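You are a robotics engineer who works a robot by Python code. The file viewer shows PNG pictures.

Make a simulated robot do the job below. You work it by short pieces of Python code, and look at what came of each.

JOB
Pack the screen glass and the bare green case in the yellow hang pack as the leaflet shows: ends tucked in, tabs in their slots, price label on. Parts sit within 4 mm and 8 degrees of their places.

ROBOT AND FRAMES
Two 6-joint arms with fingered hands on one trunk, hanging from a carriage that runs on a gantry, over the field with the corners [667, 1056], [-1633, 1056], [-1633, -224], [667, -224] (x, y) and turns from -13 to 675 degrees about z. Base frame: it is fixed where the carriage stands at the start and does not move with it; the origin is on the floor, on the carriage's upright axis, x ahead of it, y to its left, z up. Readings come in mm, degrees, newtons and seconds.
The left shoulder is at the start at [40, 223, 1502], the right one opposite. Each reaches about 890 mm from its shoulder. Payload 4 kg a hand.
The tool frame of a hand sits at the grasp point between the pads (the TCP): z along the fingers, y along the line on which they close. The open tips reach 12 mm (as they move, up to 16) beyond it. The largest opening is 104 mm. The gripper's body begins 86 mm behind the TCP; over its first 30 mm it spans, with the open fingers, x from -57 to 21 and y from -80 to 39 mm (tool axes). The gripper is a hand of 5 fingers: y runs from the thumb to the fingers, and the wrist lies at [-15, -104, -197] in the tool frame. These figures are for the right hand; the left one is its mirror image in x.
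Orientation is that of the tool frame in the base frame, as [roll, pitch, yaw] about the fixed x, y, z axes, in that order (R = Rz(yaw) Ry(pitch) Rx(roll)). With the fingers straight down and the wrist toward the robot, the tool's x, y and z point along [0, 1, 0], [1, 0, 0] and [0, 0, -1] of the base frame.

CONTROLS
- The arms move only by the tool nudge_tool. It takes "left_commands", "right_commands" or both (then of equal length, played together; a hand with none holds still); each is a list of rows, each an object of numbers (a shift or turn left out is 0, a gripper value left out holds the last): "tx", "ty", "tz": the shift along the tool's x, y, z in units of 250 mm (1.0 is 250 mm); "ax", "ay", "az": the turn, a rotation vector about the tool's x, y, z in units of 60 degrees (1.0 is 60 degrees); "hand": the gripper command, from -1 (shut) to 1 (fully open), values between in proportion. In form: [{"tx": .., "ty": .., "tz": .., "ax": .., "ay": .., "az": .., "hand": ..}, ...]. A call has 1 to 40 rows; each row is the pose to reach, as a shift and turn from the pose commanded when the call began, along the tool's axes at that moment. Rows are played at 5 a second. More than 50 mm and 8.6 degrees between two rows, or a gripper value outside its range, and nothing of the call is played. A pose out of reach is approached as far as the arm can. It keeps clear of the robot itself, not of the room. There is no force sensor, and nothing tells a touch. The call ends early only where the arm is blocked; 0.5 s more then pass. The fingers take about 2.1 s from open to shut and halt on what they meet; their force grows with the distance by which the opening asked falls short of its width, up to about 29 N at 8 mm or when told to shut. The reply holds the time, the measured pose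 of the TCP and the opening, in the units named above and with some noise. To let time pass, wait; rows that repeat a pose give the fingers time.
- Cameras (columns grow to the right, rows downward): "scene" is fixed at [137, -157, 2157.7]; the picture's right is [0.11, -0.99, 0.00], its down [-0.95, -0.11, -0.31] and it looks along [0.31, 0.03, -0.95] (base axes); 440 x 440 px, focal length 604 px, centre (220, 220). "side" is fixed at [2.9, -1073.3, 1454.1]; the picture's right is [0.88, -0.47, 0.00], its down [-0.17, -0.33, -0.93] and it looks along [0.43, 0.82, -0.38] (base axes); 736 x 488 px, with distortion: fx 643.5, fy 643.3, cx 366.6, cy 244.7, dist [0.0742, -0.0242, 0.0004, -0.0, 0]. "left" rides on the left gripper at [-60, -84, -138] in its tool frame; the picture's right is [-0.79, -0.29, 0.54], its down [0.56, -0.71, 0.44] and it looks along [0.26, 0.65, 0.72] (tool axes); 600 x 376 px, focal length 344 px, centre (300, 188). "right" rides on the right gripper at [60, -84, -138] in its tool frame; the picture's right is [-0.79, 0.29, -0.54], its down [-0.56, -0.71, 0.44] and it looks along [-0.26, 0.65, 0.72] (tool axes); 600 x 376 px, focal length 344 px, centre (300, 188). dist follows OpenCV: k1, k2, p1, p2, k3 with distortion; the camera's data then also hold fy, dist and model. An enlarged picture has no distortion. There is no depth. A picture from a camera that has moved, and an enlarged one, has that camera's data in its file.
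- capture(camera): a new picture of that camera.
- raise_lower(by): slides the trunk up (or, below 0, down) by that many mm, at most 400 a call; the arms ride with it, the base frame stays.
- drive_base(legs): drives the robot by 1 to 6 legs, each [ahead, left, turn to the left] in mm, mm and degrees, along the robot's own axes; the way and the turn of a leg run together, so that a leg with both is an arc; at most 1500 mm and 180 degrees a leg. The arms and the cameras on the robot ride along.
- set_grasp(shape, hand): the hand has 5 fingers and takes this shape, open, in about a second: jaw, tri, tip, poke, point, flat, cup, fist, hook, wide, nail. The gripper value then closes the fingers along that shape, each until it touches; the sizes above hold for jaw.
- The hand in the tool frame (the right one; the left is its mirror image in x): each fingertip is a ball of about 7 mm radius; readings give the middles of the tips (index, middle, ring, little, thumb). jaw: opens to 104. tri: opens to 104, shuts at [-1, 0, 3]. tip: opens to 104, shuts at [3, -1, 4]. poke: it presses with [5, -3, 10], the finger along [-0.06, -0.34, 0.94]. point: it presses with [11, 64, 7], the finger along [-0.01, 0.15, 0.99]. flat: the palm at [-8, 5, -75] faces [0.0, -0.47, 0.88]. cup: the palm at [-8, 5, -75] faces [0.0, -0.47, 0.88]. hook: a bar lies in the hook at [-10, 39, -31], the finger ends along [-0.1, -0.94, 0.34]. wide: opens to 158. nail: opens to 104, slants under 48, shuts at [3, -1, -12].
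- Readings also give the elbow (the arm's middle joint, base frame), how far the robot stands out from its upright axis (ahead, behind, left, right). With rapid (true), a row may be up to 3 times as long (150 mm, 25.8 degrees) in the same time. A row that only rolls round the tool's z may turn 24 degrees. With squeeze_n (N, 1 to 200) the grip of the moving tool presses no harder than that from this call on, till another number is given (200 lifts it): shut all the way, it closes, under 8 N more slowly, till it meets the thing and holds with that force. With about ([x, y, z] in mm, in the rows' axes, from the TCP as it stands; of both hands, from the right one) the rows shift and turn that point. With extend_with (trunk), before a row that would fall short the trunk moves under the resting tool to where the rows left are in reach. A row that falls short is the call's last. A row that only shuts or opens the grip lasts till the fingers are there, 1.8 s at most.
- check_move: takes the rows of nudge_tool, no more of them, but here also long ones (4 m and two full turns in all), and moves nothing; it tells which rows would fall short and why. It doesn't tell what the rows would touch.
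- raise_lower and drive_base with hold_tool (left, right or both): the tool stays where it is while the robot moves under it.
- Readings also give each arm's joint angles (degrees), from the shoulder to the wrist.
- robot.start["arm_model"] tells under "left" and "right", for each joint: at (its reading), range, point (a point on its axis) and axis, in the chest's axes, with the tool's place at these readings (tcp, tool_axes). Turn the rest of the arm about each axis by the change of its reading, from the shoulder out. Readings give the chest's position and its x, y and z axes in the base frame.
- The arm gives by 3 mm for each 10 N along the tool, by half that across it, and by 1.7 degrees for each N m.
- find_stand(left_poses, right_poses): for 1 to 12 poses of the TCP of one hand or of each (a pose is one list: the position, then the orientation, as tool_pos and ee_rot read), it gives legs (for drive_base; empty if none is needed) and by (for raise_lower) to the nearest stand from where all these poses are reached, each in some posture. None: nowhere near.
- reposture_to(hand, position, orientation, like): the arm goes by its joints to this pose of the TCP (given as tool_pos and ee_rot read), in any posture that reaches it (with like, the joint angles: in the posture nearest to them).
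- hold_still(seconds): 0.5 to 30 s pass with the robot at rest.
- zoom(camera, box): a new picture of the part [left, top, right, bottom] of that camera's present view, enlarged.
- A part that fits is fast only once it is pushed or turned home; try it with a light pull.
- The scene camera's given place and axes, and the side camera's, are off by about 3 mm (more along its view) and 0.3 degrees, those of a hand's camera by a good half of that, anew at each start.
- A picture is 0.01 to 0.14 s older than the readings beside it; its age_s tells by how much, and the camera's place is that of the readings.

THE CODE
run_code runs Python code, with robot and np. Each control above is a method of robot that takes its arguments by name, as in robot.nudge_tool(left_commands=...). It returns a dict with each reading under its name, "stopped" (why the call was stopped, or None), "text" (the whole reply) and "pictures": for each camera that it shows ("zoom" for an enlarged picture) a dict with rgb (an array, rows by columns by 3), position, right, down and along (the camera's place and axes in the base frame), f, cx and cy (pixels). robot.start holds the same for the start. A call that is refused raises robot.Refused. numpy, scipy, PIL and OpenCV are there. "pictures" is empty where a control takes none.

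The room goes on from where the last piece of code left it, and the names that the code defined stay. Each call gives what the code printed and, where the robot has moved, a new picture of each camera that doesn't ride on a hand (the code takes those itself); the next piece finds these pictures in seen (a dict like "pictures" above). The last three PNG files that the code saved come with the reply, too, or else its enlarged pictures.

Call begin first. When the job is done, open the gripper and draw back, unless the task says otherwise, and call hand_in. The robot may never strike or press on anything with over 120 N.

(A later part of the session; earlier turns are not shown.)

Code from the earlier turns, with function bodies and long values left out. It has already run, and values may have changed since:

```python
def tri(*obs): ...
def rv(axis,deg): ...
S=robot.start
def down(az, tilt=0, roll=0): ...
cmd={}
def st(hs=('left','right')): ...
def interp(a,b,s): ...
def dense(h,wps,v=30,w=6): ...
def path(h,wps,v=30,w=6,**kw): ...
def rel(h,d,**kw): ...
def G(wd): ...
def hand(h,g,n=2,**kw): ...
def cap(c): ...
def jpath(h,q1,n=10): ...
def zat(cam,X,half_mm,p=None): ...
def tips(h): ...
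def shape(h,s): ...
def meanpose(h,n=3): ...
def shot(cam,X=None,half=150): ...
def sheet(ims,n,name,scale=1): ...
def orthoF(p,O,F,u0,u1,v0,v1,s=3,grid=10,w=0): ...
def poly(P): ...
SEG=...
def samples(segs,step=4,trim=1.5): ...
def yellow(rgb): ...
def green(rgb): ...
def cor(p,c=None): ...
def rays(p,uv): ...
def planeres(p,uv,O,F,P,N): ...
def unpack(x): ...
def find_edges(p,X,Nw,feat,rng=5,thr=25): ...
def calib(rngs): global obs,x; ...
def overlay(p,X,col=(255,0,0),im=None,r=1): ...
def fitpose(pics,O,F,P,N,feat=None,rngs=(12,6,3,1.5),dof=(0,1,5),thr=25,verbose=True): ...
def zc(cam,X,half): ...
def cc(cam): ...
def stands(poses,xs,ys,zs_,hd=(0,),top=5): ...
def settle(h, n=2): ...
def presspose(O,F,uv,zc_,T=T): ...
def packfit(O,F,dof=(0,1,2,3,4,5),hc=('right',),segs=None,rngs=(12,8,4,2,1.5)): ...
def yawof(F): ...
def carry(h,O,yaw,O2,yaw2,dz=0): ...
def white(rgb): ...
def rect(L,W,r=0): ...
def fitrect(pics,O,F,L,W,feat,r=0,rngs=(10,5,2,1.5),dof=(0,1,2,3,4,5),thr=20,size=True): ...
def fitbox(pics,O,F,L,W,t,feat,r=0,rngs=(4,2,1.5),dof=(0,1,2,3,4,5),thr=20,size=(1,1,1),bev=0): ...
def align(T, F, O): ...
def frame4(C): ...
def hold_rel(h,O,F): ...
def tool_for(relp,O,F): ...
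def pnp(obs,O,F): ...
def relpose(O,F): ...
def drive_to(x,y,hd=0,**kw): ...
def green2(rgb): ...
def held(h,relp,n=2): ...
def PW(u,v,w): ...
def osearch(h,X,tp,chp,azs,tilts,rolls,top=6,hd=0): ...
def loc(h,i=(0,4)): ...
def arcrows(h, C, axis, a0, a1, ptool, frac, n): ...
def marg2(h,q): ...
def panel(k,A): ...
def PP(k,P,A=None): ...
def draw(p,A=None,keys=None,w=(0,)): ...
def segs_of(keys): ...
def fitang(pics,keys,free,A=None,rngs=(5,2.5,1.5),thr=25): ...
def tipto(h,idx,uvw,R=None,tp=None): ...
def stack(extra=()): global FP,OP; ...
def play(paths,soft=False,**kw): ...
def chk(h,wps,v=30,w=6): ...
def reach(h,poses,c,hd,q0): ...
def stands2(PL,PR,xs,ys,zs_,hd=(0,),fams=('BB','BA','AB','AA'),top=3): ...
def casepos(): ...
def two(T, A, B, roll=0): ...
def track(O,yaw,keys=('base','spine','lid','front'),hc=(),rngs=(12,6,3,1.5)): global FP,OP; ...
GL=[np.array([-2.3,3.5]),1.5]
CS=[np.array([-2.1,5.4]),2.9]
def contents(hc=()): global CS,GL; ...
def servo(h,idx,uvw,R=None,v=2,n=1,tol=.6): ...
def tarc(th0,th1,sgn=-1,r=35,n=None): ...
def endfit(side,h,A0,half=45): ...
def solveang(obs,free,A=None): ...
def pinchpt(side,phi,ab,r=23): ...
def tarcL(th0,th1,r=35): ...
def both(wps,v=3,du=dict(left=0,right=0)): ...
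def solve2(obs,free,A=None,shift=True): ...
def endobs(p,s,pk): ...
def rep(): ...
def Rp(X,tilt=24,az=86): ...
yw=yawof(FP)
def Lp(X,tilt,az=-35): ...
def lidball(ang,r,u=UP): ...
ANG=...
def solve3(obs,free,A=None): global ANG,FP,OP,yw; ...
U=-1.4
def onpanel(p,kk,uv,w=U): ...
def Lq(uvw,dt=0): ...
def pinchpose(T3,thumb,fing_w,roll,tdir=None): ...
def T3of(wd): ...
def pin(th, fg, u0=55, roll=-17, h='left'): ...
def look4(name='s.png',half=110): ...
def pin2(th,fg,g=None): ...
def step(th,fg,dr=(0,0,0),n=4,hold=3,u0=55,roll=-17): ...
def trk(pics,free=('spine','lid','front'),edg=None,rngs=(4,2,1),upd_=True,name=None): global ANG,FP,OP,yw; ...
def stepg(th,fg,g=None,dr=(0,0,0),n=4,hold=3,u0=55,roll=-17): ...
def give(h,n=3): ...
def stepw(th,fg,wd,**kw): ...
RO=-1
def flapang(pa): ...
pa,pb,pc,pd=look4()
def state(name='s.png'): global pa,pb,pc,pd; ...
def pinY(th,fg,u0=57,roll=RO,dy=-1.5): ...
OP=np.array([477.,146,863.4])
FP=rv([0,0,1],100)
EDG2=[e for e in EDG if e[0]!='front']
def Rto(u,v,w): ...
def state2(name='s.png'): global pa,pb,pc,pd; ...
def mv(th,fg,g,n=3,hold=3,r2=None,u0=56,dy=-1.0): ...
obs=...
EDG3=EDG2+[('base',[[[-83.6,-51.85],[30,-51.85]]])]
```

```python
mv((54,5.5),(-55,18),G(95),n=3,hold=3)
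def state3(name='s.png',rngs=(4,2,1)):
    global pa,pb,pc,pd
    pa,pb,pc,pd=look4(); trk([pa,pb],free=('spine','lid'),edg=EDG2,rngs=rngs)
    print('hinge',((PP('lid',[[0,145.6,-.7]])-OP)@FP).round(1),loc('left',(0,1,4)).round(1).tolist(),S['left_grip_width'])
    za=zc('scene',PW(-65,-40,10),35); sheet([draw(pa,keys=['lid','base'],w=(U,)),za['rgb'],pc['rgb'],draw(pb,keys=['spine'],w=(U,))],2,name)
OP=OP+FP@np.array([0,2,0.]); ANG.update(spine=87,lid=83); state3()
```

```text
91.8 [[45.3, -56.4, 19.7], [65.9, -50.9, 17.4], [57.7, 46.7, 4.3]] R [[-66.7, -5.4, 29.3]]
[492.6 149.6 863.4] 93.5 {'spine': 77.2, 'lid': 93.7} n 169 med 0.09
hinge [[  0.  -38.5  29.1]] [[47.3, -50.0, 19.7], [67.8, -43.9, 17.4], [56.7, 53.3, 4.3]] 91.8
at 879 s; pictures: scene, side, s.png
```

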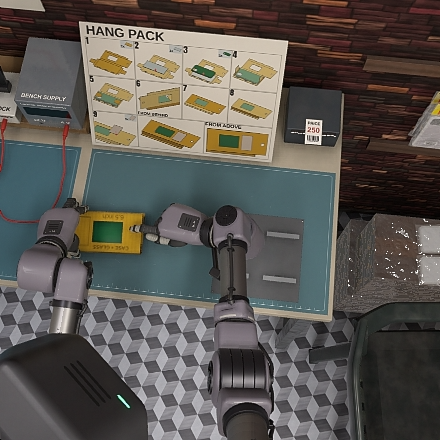

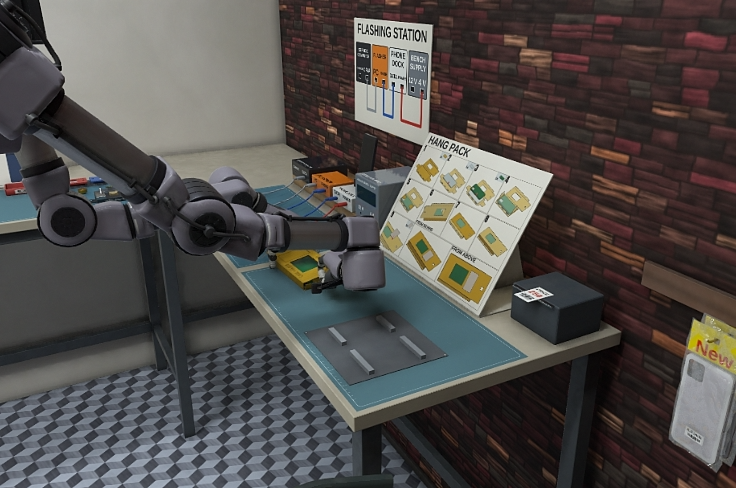

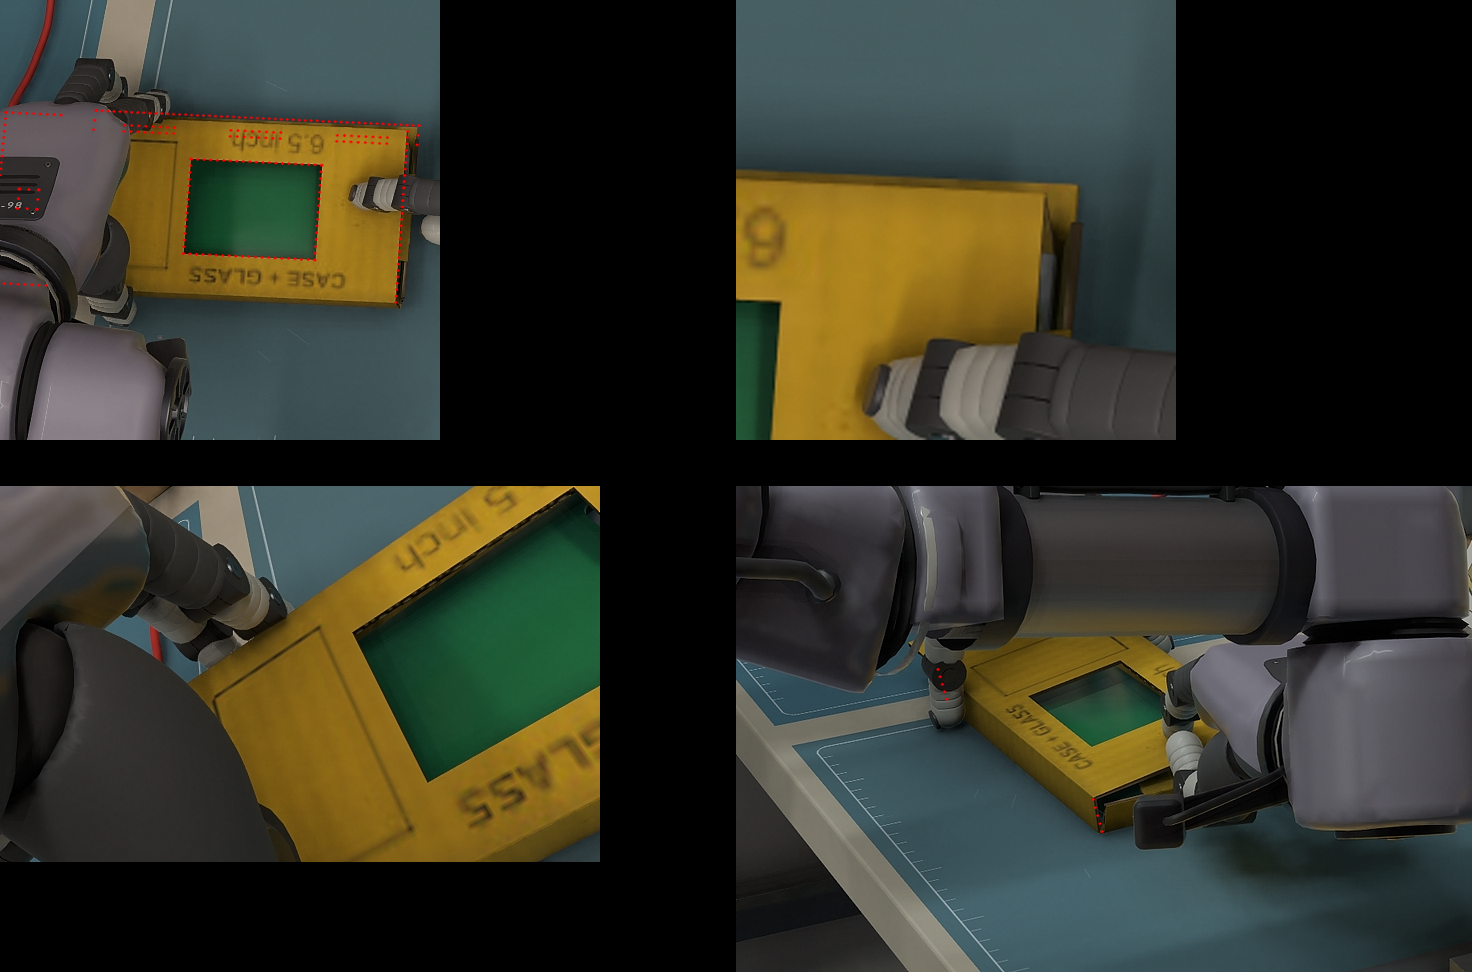

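```python
mv((60,7),(-58,19),1,n=3,hold=6)
state3()
```

```text
102.9 [[45.0, -53.1, 19.6], [65.1, -58.1, 19.4], [56.1, 58.6, 7.3]] R [[-66.2, -2.3, 29.3]]
[493.1 149.5 863.4] 93.2 {'spine': 77.3, 'lid': 93.4} n 166 med 0.09
hinge [[ -0.  -38.6  29.2]] [[45.4, -52.3, 19.6], [65.5, -57.2, 19.4], [55.9, 59.5, 7.3]] 102.9
at 881 s; pictures: scene, side, s.png
```

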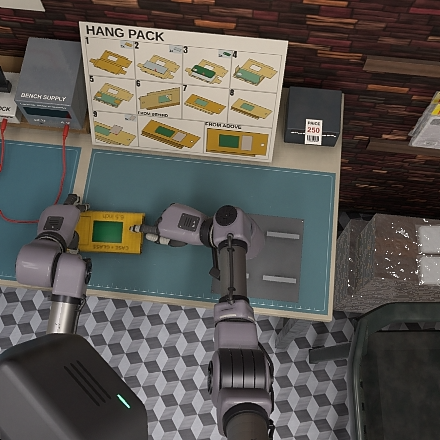

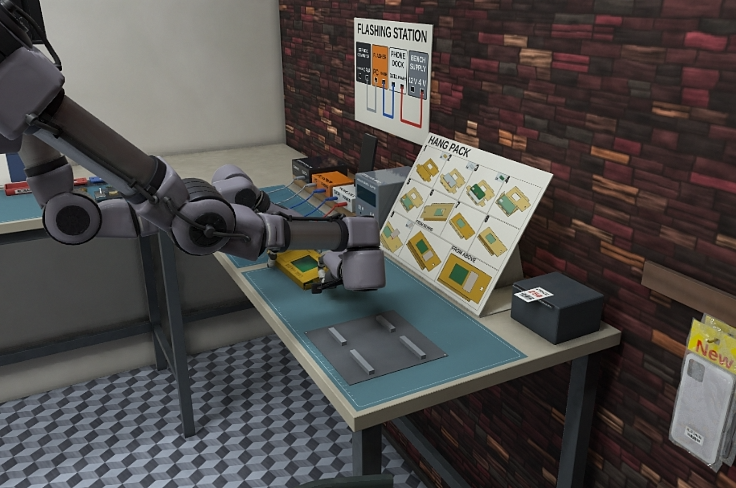

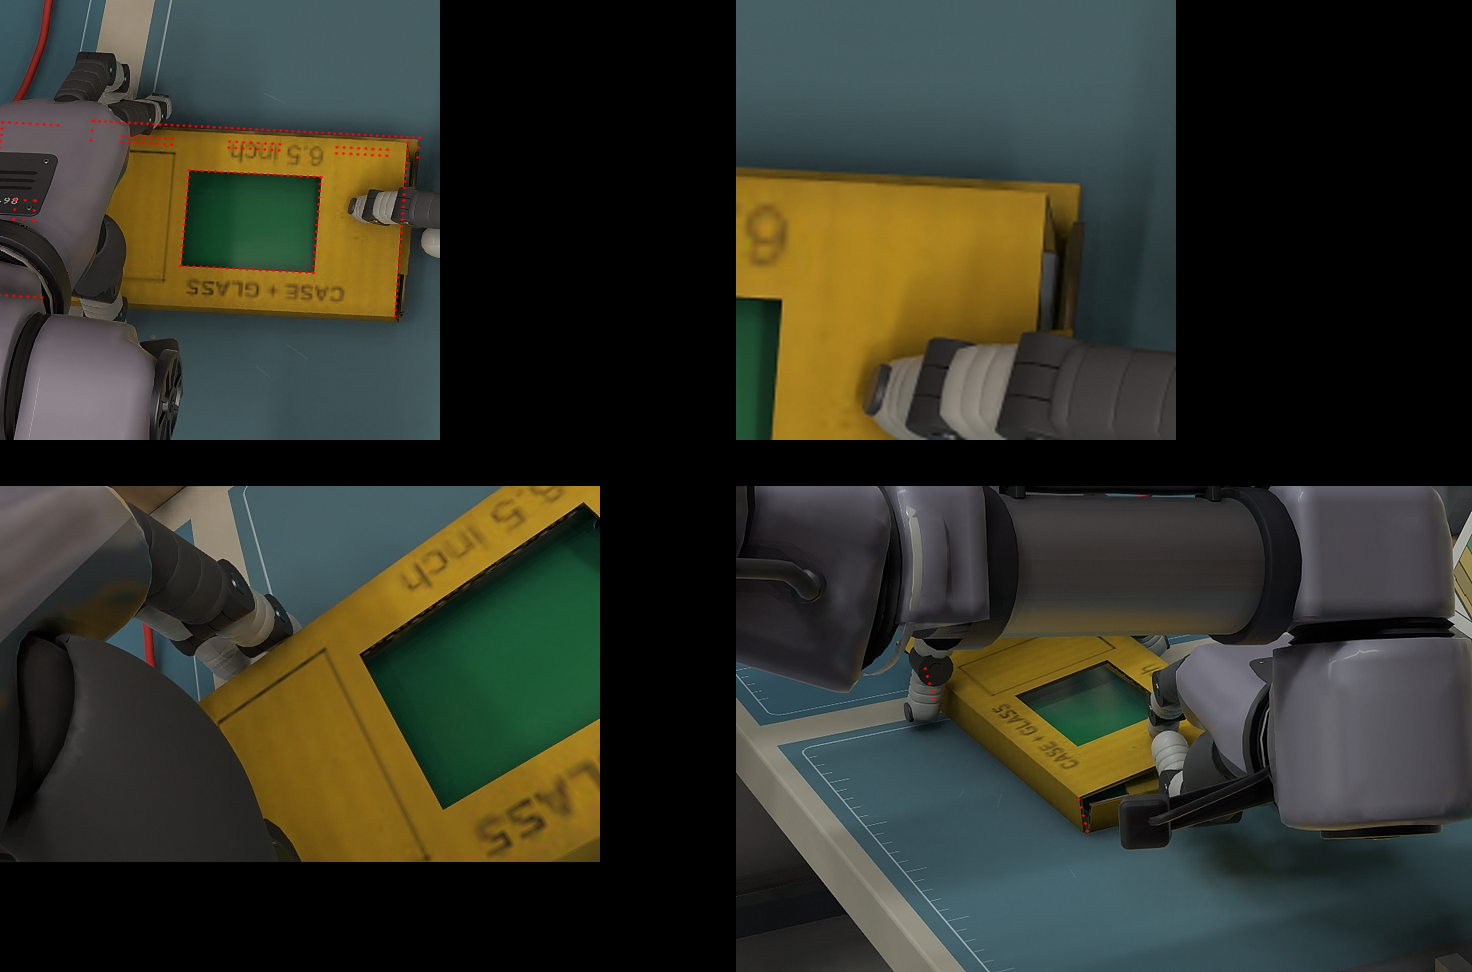

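```python
rel('right',[0,0,7],v=2); hand('right',1,2)
ANG['lid']-=9; state3()
za=zc('scene',PW(-83,-40,25),20); zb=zc('side',PW(-83,-30,20),40); sheet([za['rgb'],zb['rgb']],2,'a.png')
```

```text
[493.1 149.5 863.4] 93.2 {'spine': 77.5, 'lid': 91.8} n 164 med 0.09
hinge [[  0.  -38.2  31.3]] [[45.3, -52.4, 19.6], [65.4, -57.3, 19.4], [55.9, 59.4, 7.3]] 102.9
at 883 s; pictures: scene, side, s.png, a.png
```

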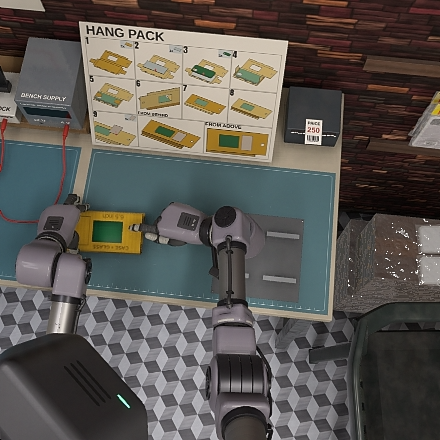

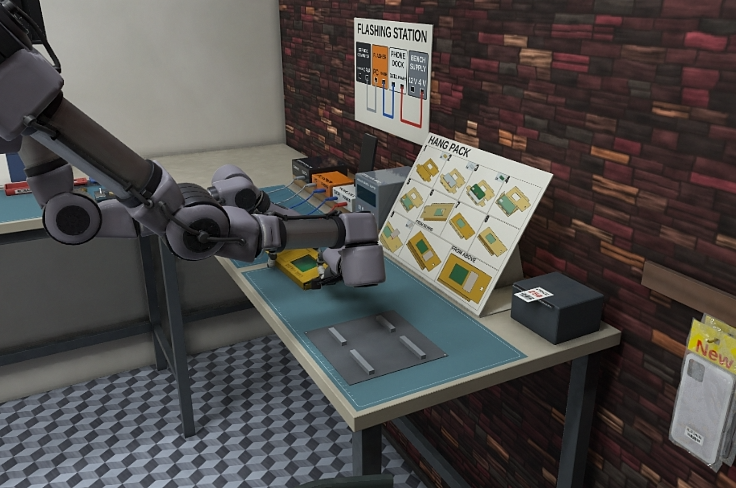

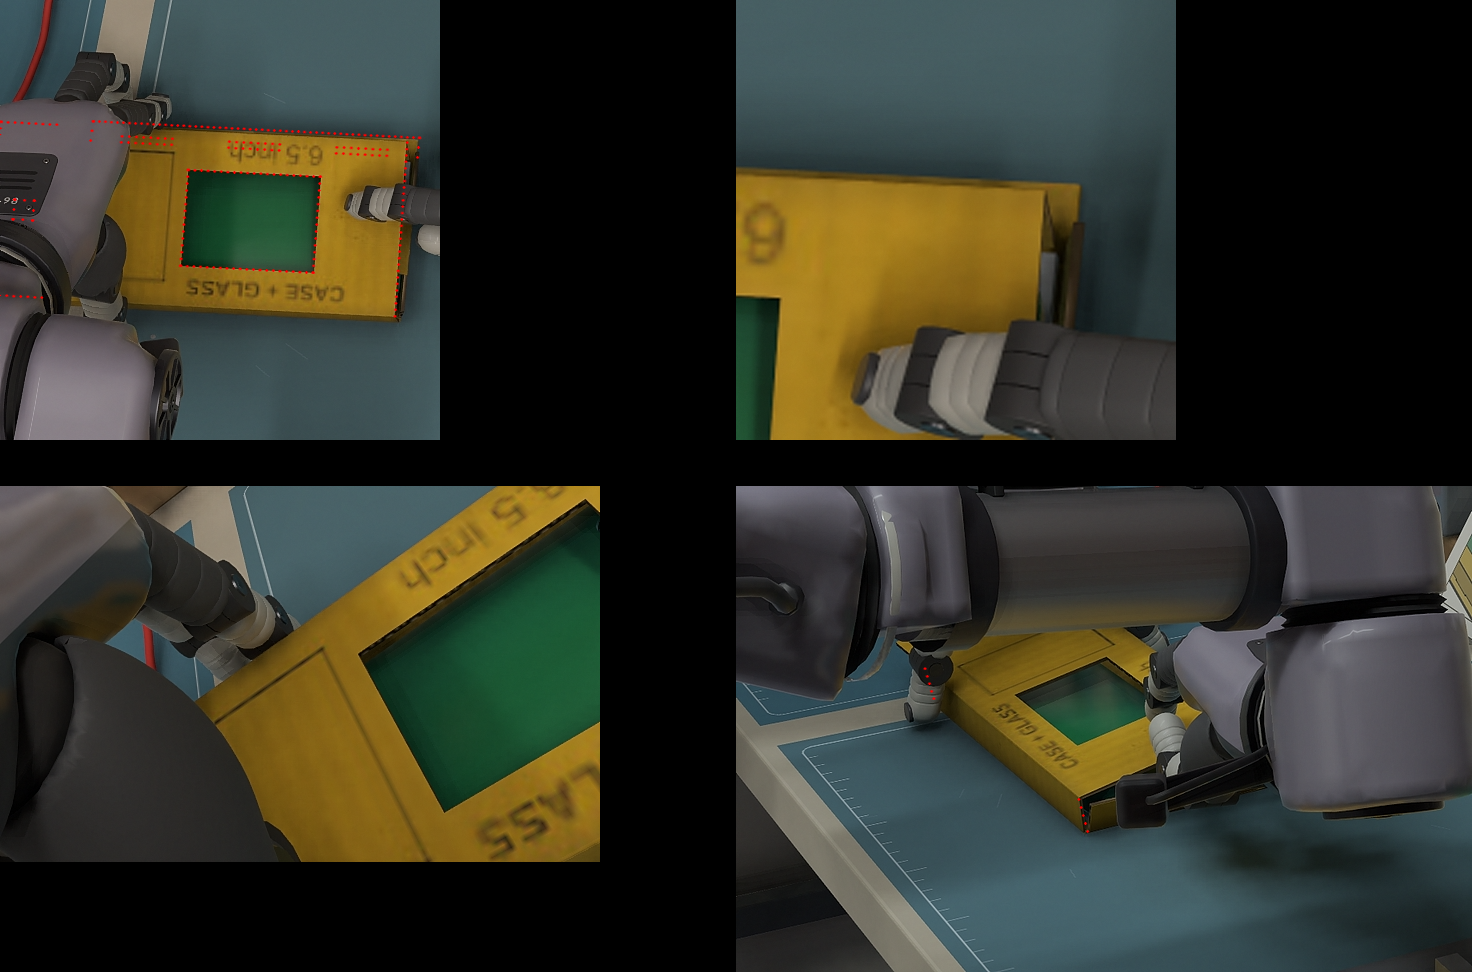

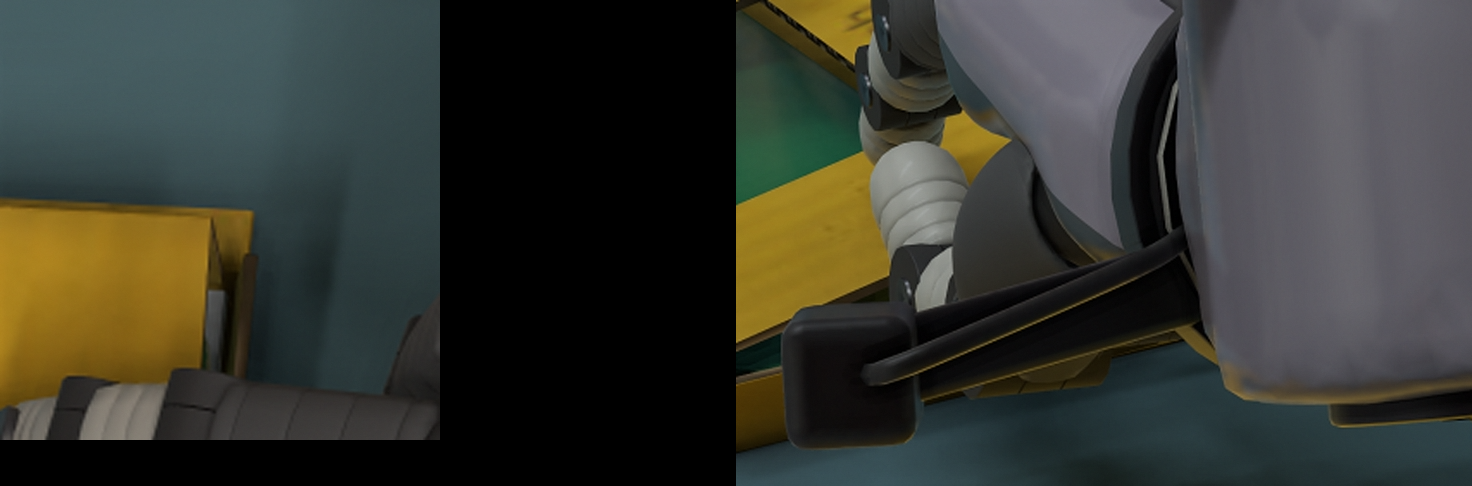

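```python
wr=[(cmd['right'][0]+[0,-10,25],None),(cmd['right'][0]+[-20,-120,90],None)]
wl=[(cmd['left'][0]+[0,0,25],None),(cmd['left'][0]+[-10,50,70],None)]
print(chk('right',wr),chk('left',wl))
path('right',wr,v=12); path('left',wl,v=12)
za=zc('scene',PW(10,0,15),125); zb=zc('side',PW(-83,0,15),55); zd=zc('right',PW(-83,0,15),70)
sheet([za['rgb'],zb['rgb'],zd['rgb'],cc('left')['rgb']],2,'s.png')
```

```text
right margin 1.2 end q [ 25.   2.   0.  79.  66. -87. -73.]
left margin 1.9 end q [  8.  -1.   0. 102.  -3. -66.   4.]
True True
at 888 s; pictures: scene, side, s.png
```

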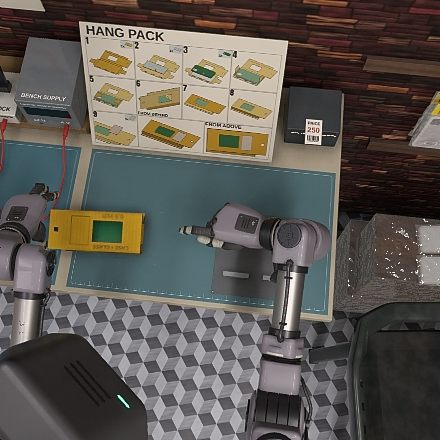

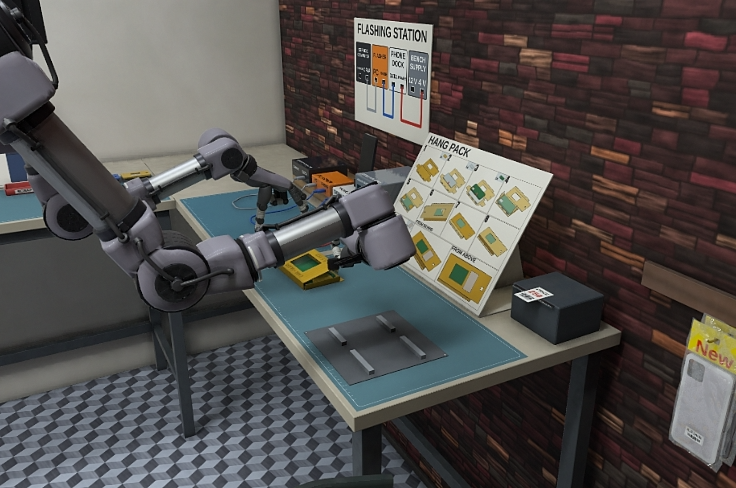

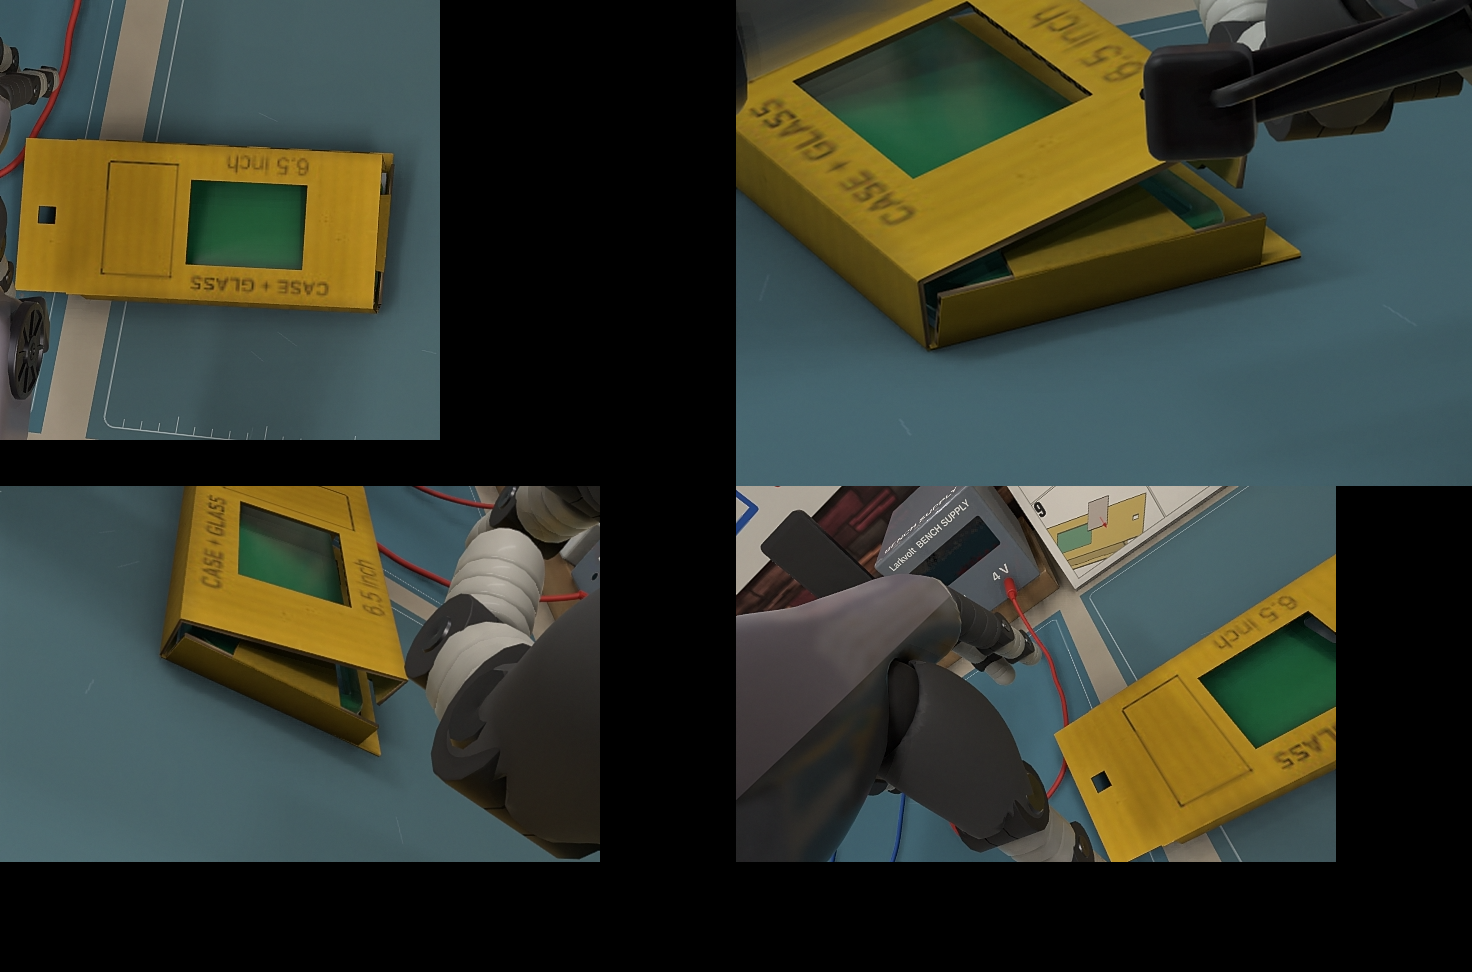

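```python
ANG.update(front=105,wallN=85,tongN=92)
obs=[(zb,'spine',[-83,59.4,U],(183,283)),(zb,'spine',[-83,42.9,U],(192,349)),(zb,'base',[-83.6,-51.85,0],(564,256)),(zb,'front',[-83,160.65,U],(508,187)),
(zb,'wallN',[-97.3,-41.35,U],(529,214)),(zb,'wallN',[-97.3,41.35,U],(205,295)),(zb,'lid',[24.65,78.65,U],(57,81)),(zb,'lid',[-41.1,78.65,U],(182,177)),(zb,'lid',[-41.1,126.4,U],(356,95)),(zb,'lid',[24.65,126.4,U],(231,2)),
(za,'lid',[-83,145.6,U],(382,153)),(za,'base',[-83.6,-51.85,0],(394,153)),(za,'lid',[24.65,126.4,U],(191,180)),(za,'lid',[-41.1,126.4,U],(307,185)),(za,'lid',[-41.1,78.65,U],(303,270)),(za,'lid',[24.65,78.65,U],(186,265)),(za,'lid',[119.9,145.6,U],(26,138)),(za,'lid',[119.9,59.4,U],(16,290)),
(zd,'lid',[-83,145.6,U],(408,194)),(zd,'front',[-83,160.65,U],(381,217)),(zd,'base',[-83.6,-51.85,0],(380,269)),(zd,'spine',[-83,42.9,U],(161,170)),(zd,'spine',[-83,59.4,U],(181,135))]
solve3(obs,['spine','lid','front','wallN'])
print('hinge',((PP('lid',[[0,145.6,-.7]])-OP)@FP).round(1),'tab',((PP('front',[[0,162.9,-.7]])-OP)@FP).round(1))
ze=zc('right',PW(-83,-35,15),25); zf=zc('side',PW(-83,-35,15),22)
sheet([draw(ze,keys=['lid','base','front','wallN'],w=(U,)),draw(zf,keys=['lid','base','front','wallN'],w=(U,)),ze['rgb'],zf['rgb']],2,'s.png'); print(SEG['tongN'],SEG['wallN'])
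```

```text
[490.75 149.08 863.4 ] 93.6 {'spine': 85.2, 'lid': 82.3, 'front': 116.3, 'wallN': 85.7} res [0.2 0.1 0.5 0.5 0.4 0.3 0.1 0.7 0.6 0.2 1.  0.6 0.3 0.3 0.4 0.3 0.4 0.5 1.5 0.6 1.5 1.5 1.6]
hinge [[  0.  -39.9  34.4]] tab [[ -0.  -35.8  17.6]]
[((-97.3, 22.9), (-133.25, 17)), ((-133.25, 17), (-133.25, -17)), ((-133.25, -17), (-97.3, -22.9))] [((-83.6, 41.4), (-97.3, 41.4)), ((-97.3, 41.4), (-97.3, 22.9)), ((-97.3, -22.9), (-97.3, -41.4)), ((-97.3, -41.4), (-83.6, -41.4))]
at 888 s; pictures: s.png
```

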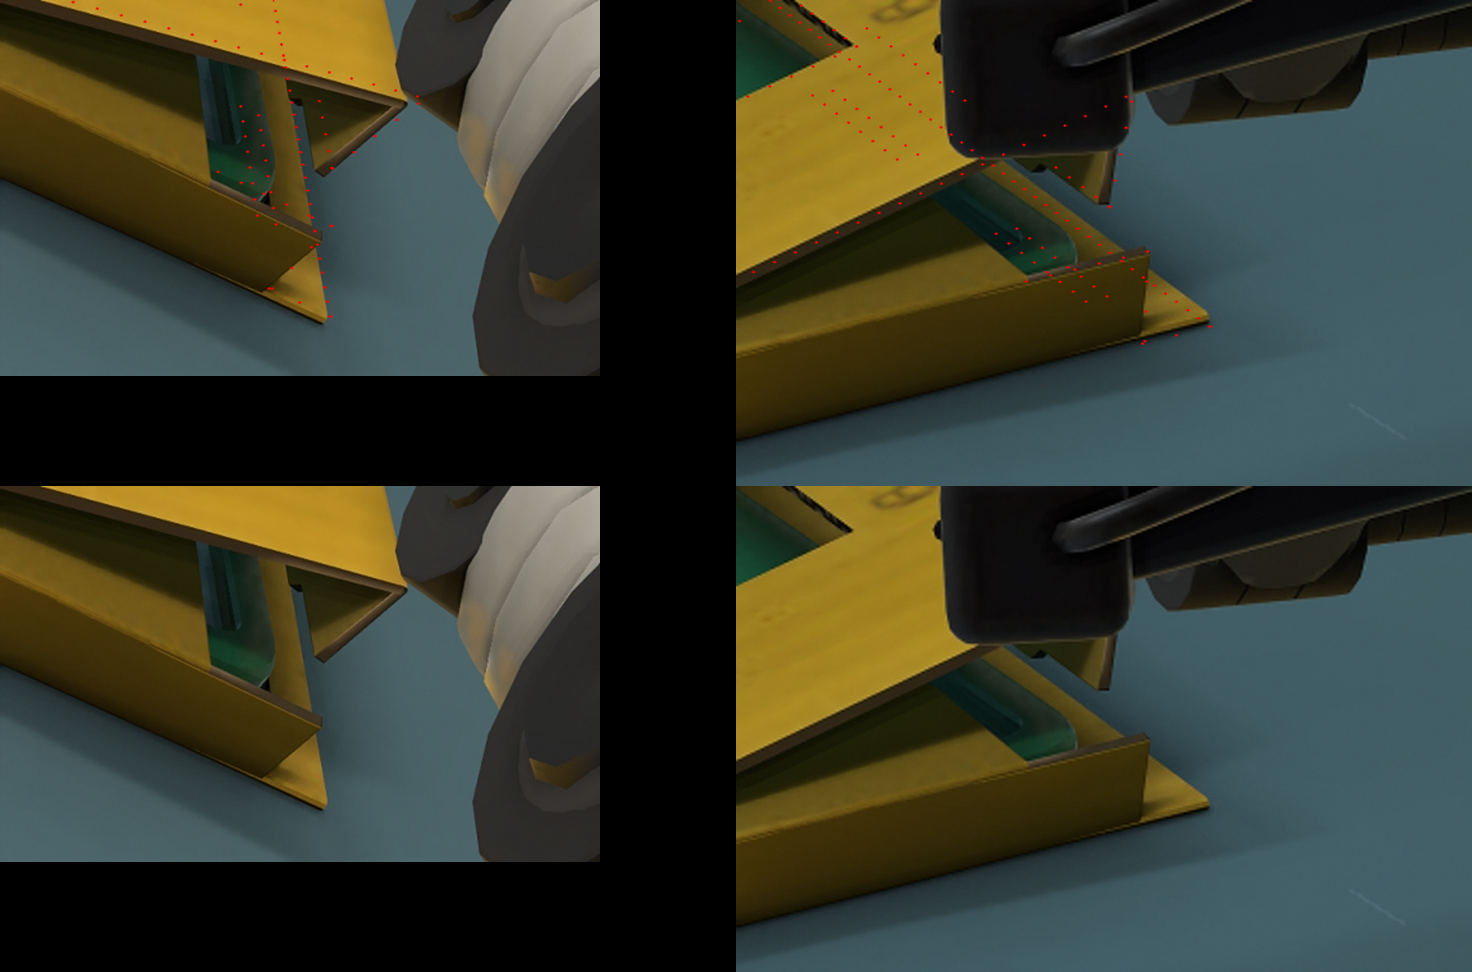

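```python
shape('left','tip'); shape('right','tip'); hand('left',1,1)
print(S['left_fingertips'],S['right_fingertips'],CS,GL)
TLt=np.array(S['left_fingertips'])[[0,4]]; TRt=np.array(S['right_fingertips'])[[0,4]]
def Lhold(ui,vi,wi,vt,wt,roll):
    L=np.linalg.norm(TLt[0]-TLt[1]); du=np.sqrt(L*L-(vt-vi)**2-(wt-wi)**2)
    return two(TLt,PW(ui,vi,wi),PW(ui+du,vt,wt),roll)
def Rth(u,v,w,roll=60,psi=20,az=0):
    R=down(yw-90+az,0,roll)@rv([0,0,1],-psi); return PW(u,v,w)-R@TRt[1],R
p,R=Rth(-78,-29,21); print('R axes',(R.T@FP).round(2)); print(((np.array(S['right_fingertips'])@R.T+p-OP)@FP).round(0),'wrist',p+R@[-15,-104,-197])
for P in ([-58,30,-60],[-58,0,-90],[-57,-80,-86],[21,-80,-86],[60,-84,-138]): print(P,((p+R@P-OP)@FP).round(0))
pl,Rl=Lhold(-58,-47,36,52,12,-30); print(((np.array(S['left_fingertips'])@Rl.T+pl-OP)@FP).round(0),'wrist',pl+Rl@[15,-104,-197])
stands2([(pl,Rl)],[Rth(-100,-29,30),Rth(-78,-29,21),Rth(-78,-48,21)],(-90,-60,-30),(50,70,90,110),(1393,1440),fams=('BB',),top=5)
```

```text
[[-11.1, 57.2, 3.4], [9.8, -3.4, -46.5], [26.2, -6.7, -55.6], [41.8, -9.5, -62.7], [-0.2, -59.0, 2.1]] [[11.5, 56.9, 2.1], [-9.3, -3.8, -46.5], [-26.1, -6.5, -56.4], [-41.5, -9.7, -62.3], [-0.9, -59.9, 2.1]] [array([ 1.02, -0.3 ]), np.float64(1.23)] [array([-1.05,  0.77]), np.float64(0.5)]
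R axes [[ 0.47  0.34  0.81]
 [ 0.17 -0.94  0.3 ]
 [ 0.87  0.   -0.5 ]]
[[ -52. -135.   66.]
 [-114.  -85.   55.]
 [-131.  -88.   46.]
 [-144.  -90.   35.]
 [ -78.  -29.   21.]] wrist [ 499.84 -115.46  959.41]
[-58, 30, -60] [-143. -133.   32.]
[-58, 0, -90] [-174. -105.   38.]
[-57, -80, -86] [-184.  -29.   13.]
[21, -80, -86] [-147.   -3.   77.]
[60, -84, -138] [-175.   14.  133.]
[[-58. -47.  36.]
 [  9.  -6.  57.]
 [ 27. -11.  56.]
 [ 44. -16.  54.]
 [ -1.  52.  12.]] wrist [ 413.92  278.45 1028.39]
BB (-3.3, -30, 110, 1393, 0, [10, -14, 86, 31, -63, -21], [44, 0, 23, 90, -56, -53])
BB (-99.0, -30, 110, 1440, 0, [11, -12, 76, 36, -56, -27], [48, 3, 7, 98, -58, -67])
BB (-99.0, -30, 90, 1440, 0, [11, -10, 77, 38, -57, -27], [49, 1, 6, 99, -56, -68])
BB (-99.0, -30, 90, 1393, 0, [10, -12, 87, 34, -63, -21], [45, -2, 22, 90, -54, -54])
BB (-99.0, -30, 70, 1440, 0, [11, -7, 78, 41, -57, -27], [49, -1, 5, 99, -55, -69])
at 890 s; pictures: scene, side
```

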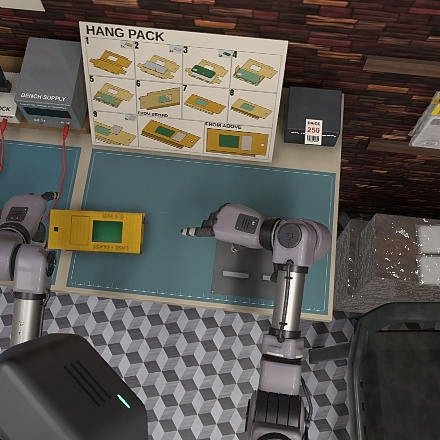

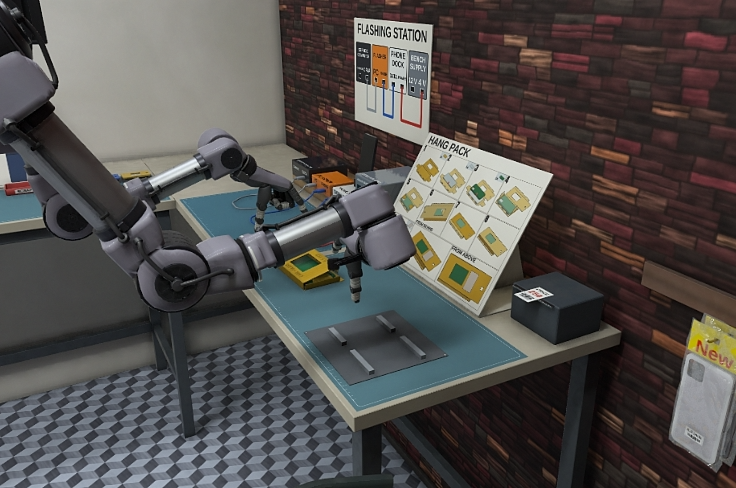

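```python
PRs=[Rth(-100,-29,30),Rth(-78,-29,21),Rth(-78,-48,21)]
stands2([(pl,Rl),(pl+[0,0,40],Rl)],PRs,(-10,10,30,50),(20,40,60,80),(1393,1350),fams=('BB',),top=8)
print(S['stands out'],S['left_elbow'],S['right_elbow'])
```

```text
BB (3.0, -10, 40, 1393, 0, [6, -5, 99, 38, -71, -15], [33, -7, 42, 78, -51, -41])
BB (2.3, 10, 40, 1393, 0, [3, -6, 103, 37, -72, -15], [27, -8, 53, 74, -52, -36])
BB (2.2, -10, 60, 1393, 0, [6, -9, 99, 35, -71, -16], [32, -5, 44, 79, -53, -41])
BB (1.6, 30, 40, 1393, 0, [0, -6, 107, 37, -72, -16], [22, -9, 61, 71, -53, -33])
BB (1.6, 10, 60, 1393, 0, [3, -9, 103, 34, -72, -16], [26, -6, 54, 75, -54, -36])
BB (1.2, -10, 40, 1350, 0, [7, -6, 106, 36, -77, -11], [27, -9, 60, 68, -54, -27])
BB (1.1, -10, 20, 1393, 0, [6, -2, 100, 41, -71, -15], [34, -9, 40, 78, -49, -43])
BB (1.0, 30, 60, 1393, 0, [0, -10, 107, 34, -73, -17], [21, -7, 62, 73, -54, -32])
[613.0, 94.0, 331.0, 312.0] [48.9, 205.6, 1055.3] [140.5, -240.9, 1091.0]
at 890 s; pictures: none, as the robot has not moved
```

```python
drive_to(0,45,0,hold_tool='both'); settle('left'); settle('right')
pl,Rl=Lhold(-58,-49.5,36,54,12,-30)
wl=[(pl+[0,0,55],Rl),(pl+[0,0,25],Rl)]
wr=[Rth(-135,-29,80),Rth(-115,-29,40)]
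print(chk('left',wl+[(pl,Rl)]),chk('right',wr+PRs))
print(loc('left',(0,4)),loc('right',(0,4)))
def sweep(h,wps,pts):
    out=[]
    for t in dense(h,wps,20,6): out.append((np.array(pts)@t[1].T+t[0]-OP)@FP)
    out=np.array(out); print(h,'min w per point',out[:,:,2].min(0).round(0)); return out
o=sweep('left',wl,S['left_fingertips']); o=sweep('right',wr,S['right_fingertips']+[[-57,-80,-86]]); print(o[::2,0].round(0).tolist())
```

```text
base [-14.6, 34.8, -0.9] [-16.3, 34.6, 1391.7]
left margin 0.9 end q [  5.  -5.   0.  94.  37. -62. -16.]
right margin 2.1 end q [ 38.  -8.   0.  34.  81. -50. -46.]
True True
[[ 95.82 -51.56  89.67]
 [108.17  63.79  76.83]] [[-185.96   25.64  121.66]
 [-289.15   40.48   68.38]]
left min w per point [61. 82. 81. 79. 37.]
right min w per point [85. 74. 65. 54. 42. 32.]
[[-178.0, 12.0, 124.0], [-163.0, -16.0, 128.0], [-150.0, -44.0, 130.0], [-137.0, -71.0, 131.0], [-126.0, -97.0, 129.0], [-115.0, -122.0, 127.0], [-103.0, -135.0, 111.0], [-89.0, -135.0, 85.0]]
at 896 s; pictures: scene, side
```

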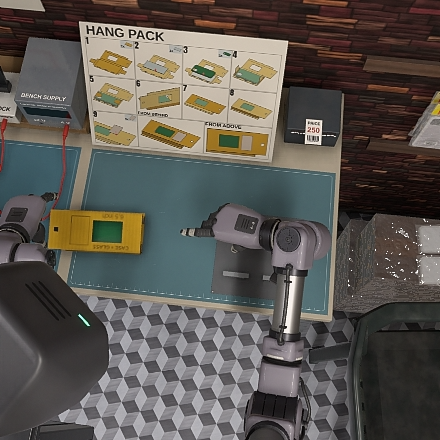

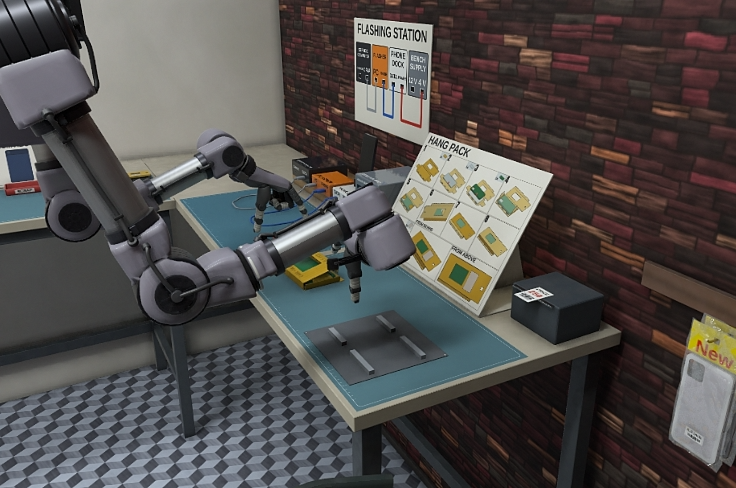

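```python
path('left',wl,v=20,w=6); path('right',wr,v=20,w=6); path('left',[(pl,Rl)],v=5); hand('left',1,2)
print(loc('left',(0,4)),loc('right',(0,4))); st()
def lookE(name='s.png'):
    global za,zb,zc_,zd
    za=zc('scene',PW(-60,-20,20),60); zb=zc('side',PW(-83,-20,20),50); zc_=zc('left',PW(-60,-30,25),50); zd=zc('right',PW(-83,-35,20),35)
    sheet([za['rgb'],zb['rgb'],zc_['rgb'],zd['rgb']],2,name)
lookE()
```

```text
[[-58.16 -49.65  36.84]
 [ -9.72  53.86  13.13]] [[ -90.74 -134.77   85.23]
 [-117.21  -29.23   42.03]]
left t 905.6 p [493.5 120.8 888. ] rpy [168.9  30.4  67.9] w 98.8 err [ 0.16 -0.1   0.99] [ 0.13  0.1  -0.04] q [  5.  -5.   0.  94.  37. -62. -16.]
right t 905.6 p [582.6  47.1 923.4] rpy [149.2 -54.5 129.7] w 96.5 err [ 0.34 -1.4   0.48] [ 0.08 -0.05 -0.1 ] q [ 27.  -6.   0.  57.  74. -55. -32.]
at 906 s; pictures: scene, side, s.png
```

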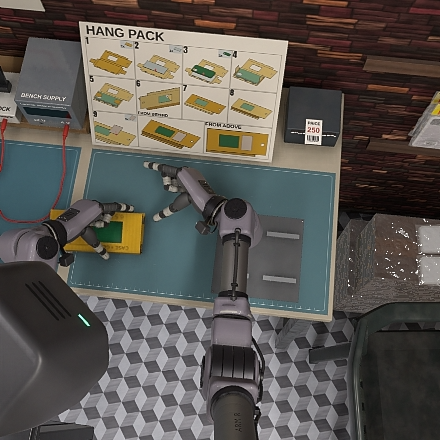

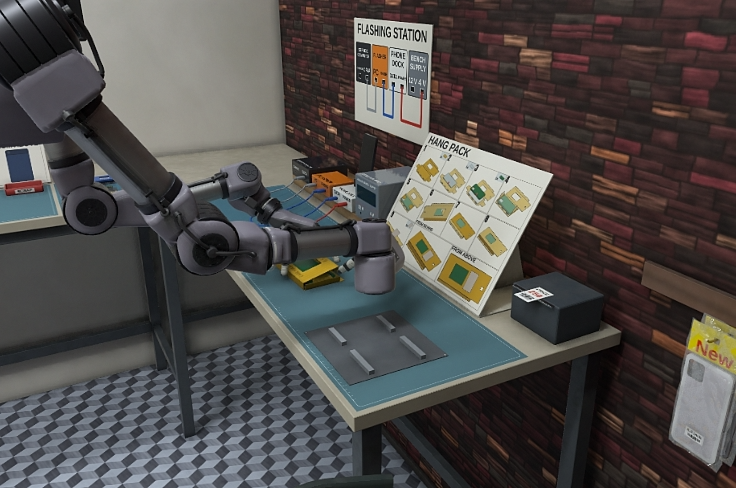

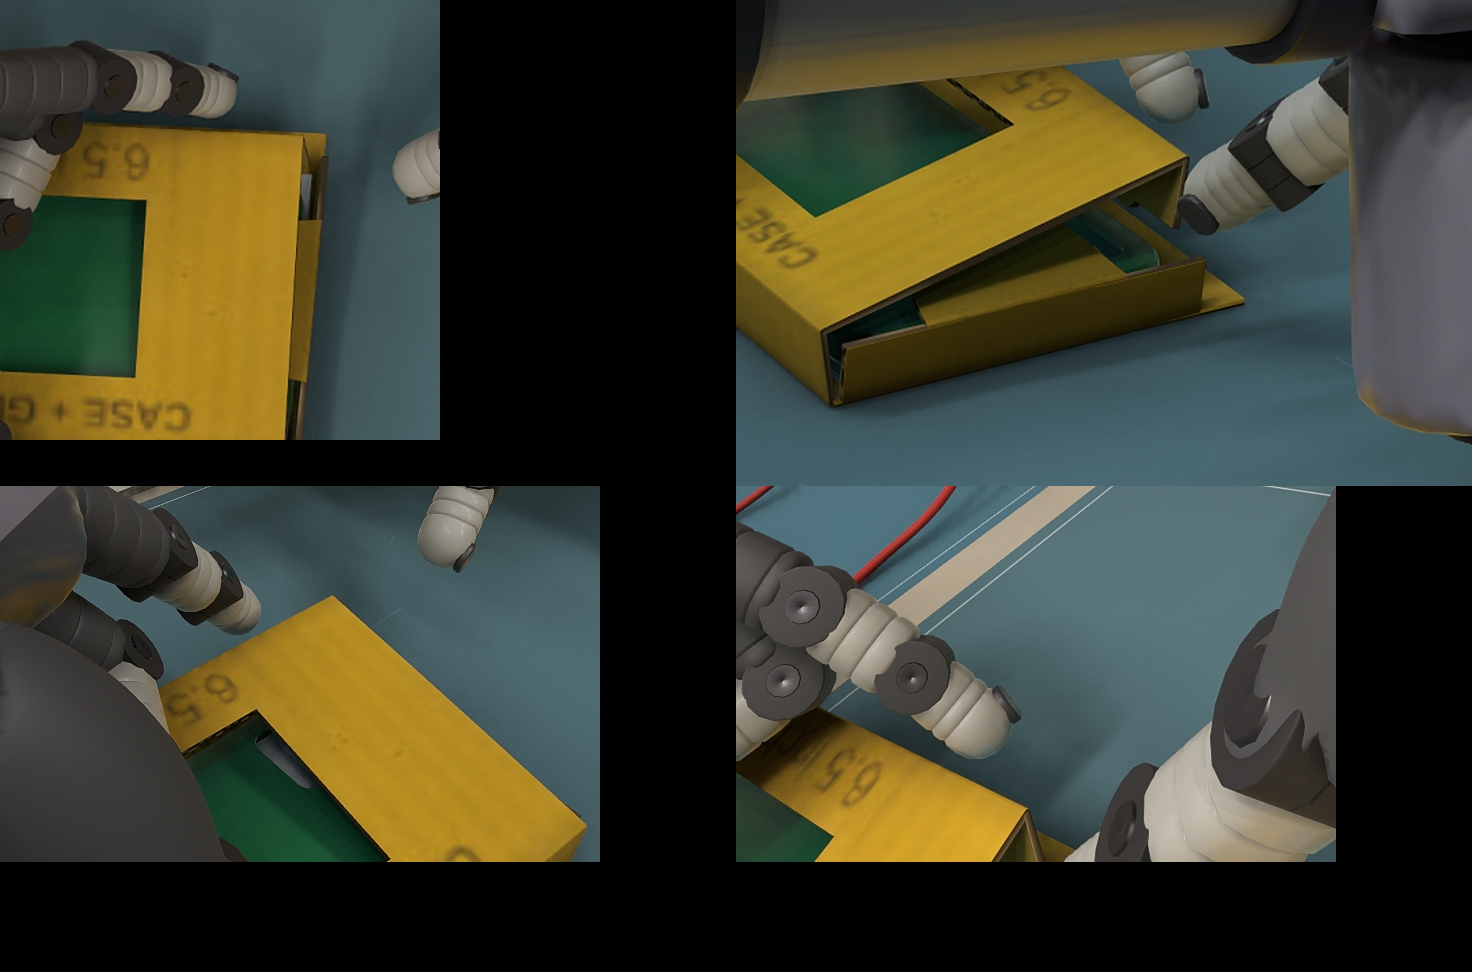

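```python
X,r=tri((za,216,95),(zb,435,92),(zd,244,242),(zc_,236,124)); print('index',((X-OP)@FP).round(1),r,loc('left',(0,)))
X,r=tri((za,417,172),(zb,475,200),(zc_,446,54)); print('thumb',((X-OP)@FP).round(1),r,loc('right',(4,)))
X,r=tri((za,302,137),(zb,452,156),(zd,292,323),(zc_,333,110)); print('lid corner',((X-OP)@FP).round(1),r,((PP('lid',[[-83,145.6,U]])-OP)@FP).round(1))
```

```text
index [-56.8 -50.2  36.6] [1.3, 1.4, 1.6, 1.7] [[-58.16 -49.65  36.84]]
thumb [-114.3  -28.7   41.6] [0.6, 1.9, 1.7] [[-117.21  -29.23   42.03]]
lid corner [-81.8 -40.2  34. ] [0.4, 1.0, 1.2, 0.8] [[-83.  -39.7  35.1]]
at 906 s; pictures: none, as the robot has not moved
```

```python
rel('left',[0,0,-1.2],v=2); hand('left',G(96),5); print(loc('left',(0,4)))
TO=np.array([2.9,.5,-.4])
def thumb_to(u,v,w,vv=3):
    e=np.array([u,v,w])-(loc('right',(4,))[0]+TO); rel('right',FP@e,v=vv)
thumb_to(-100,-27.5,27,6); thumb_to(-90,-27.5,22.5); thumb_to(-83,-27.5,21,2); thumb_to(-78,-27.5,20.5,2); hand('right',1,1)
print(loc('right',(4,))+TO); give('right',1); lookE()
```

```text
[[-56.17 -46.31  34.32]
 [ -9.55  52.35  12.32]]
[[-78.88 -26.66  19.91]]
right give uvw [-0.4  0.7 -0.8] rot uvw [-0.06 -0.08 -0.1 ] tips [[-55.4, -132.6, 64.4], [-117.6, -82.6, 53.7], [-81.7, -27.2, 20.4]] w 94.7
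at 916 s; pictures: scene, side, s.png
```

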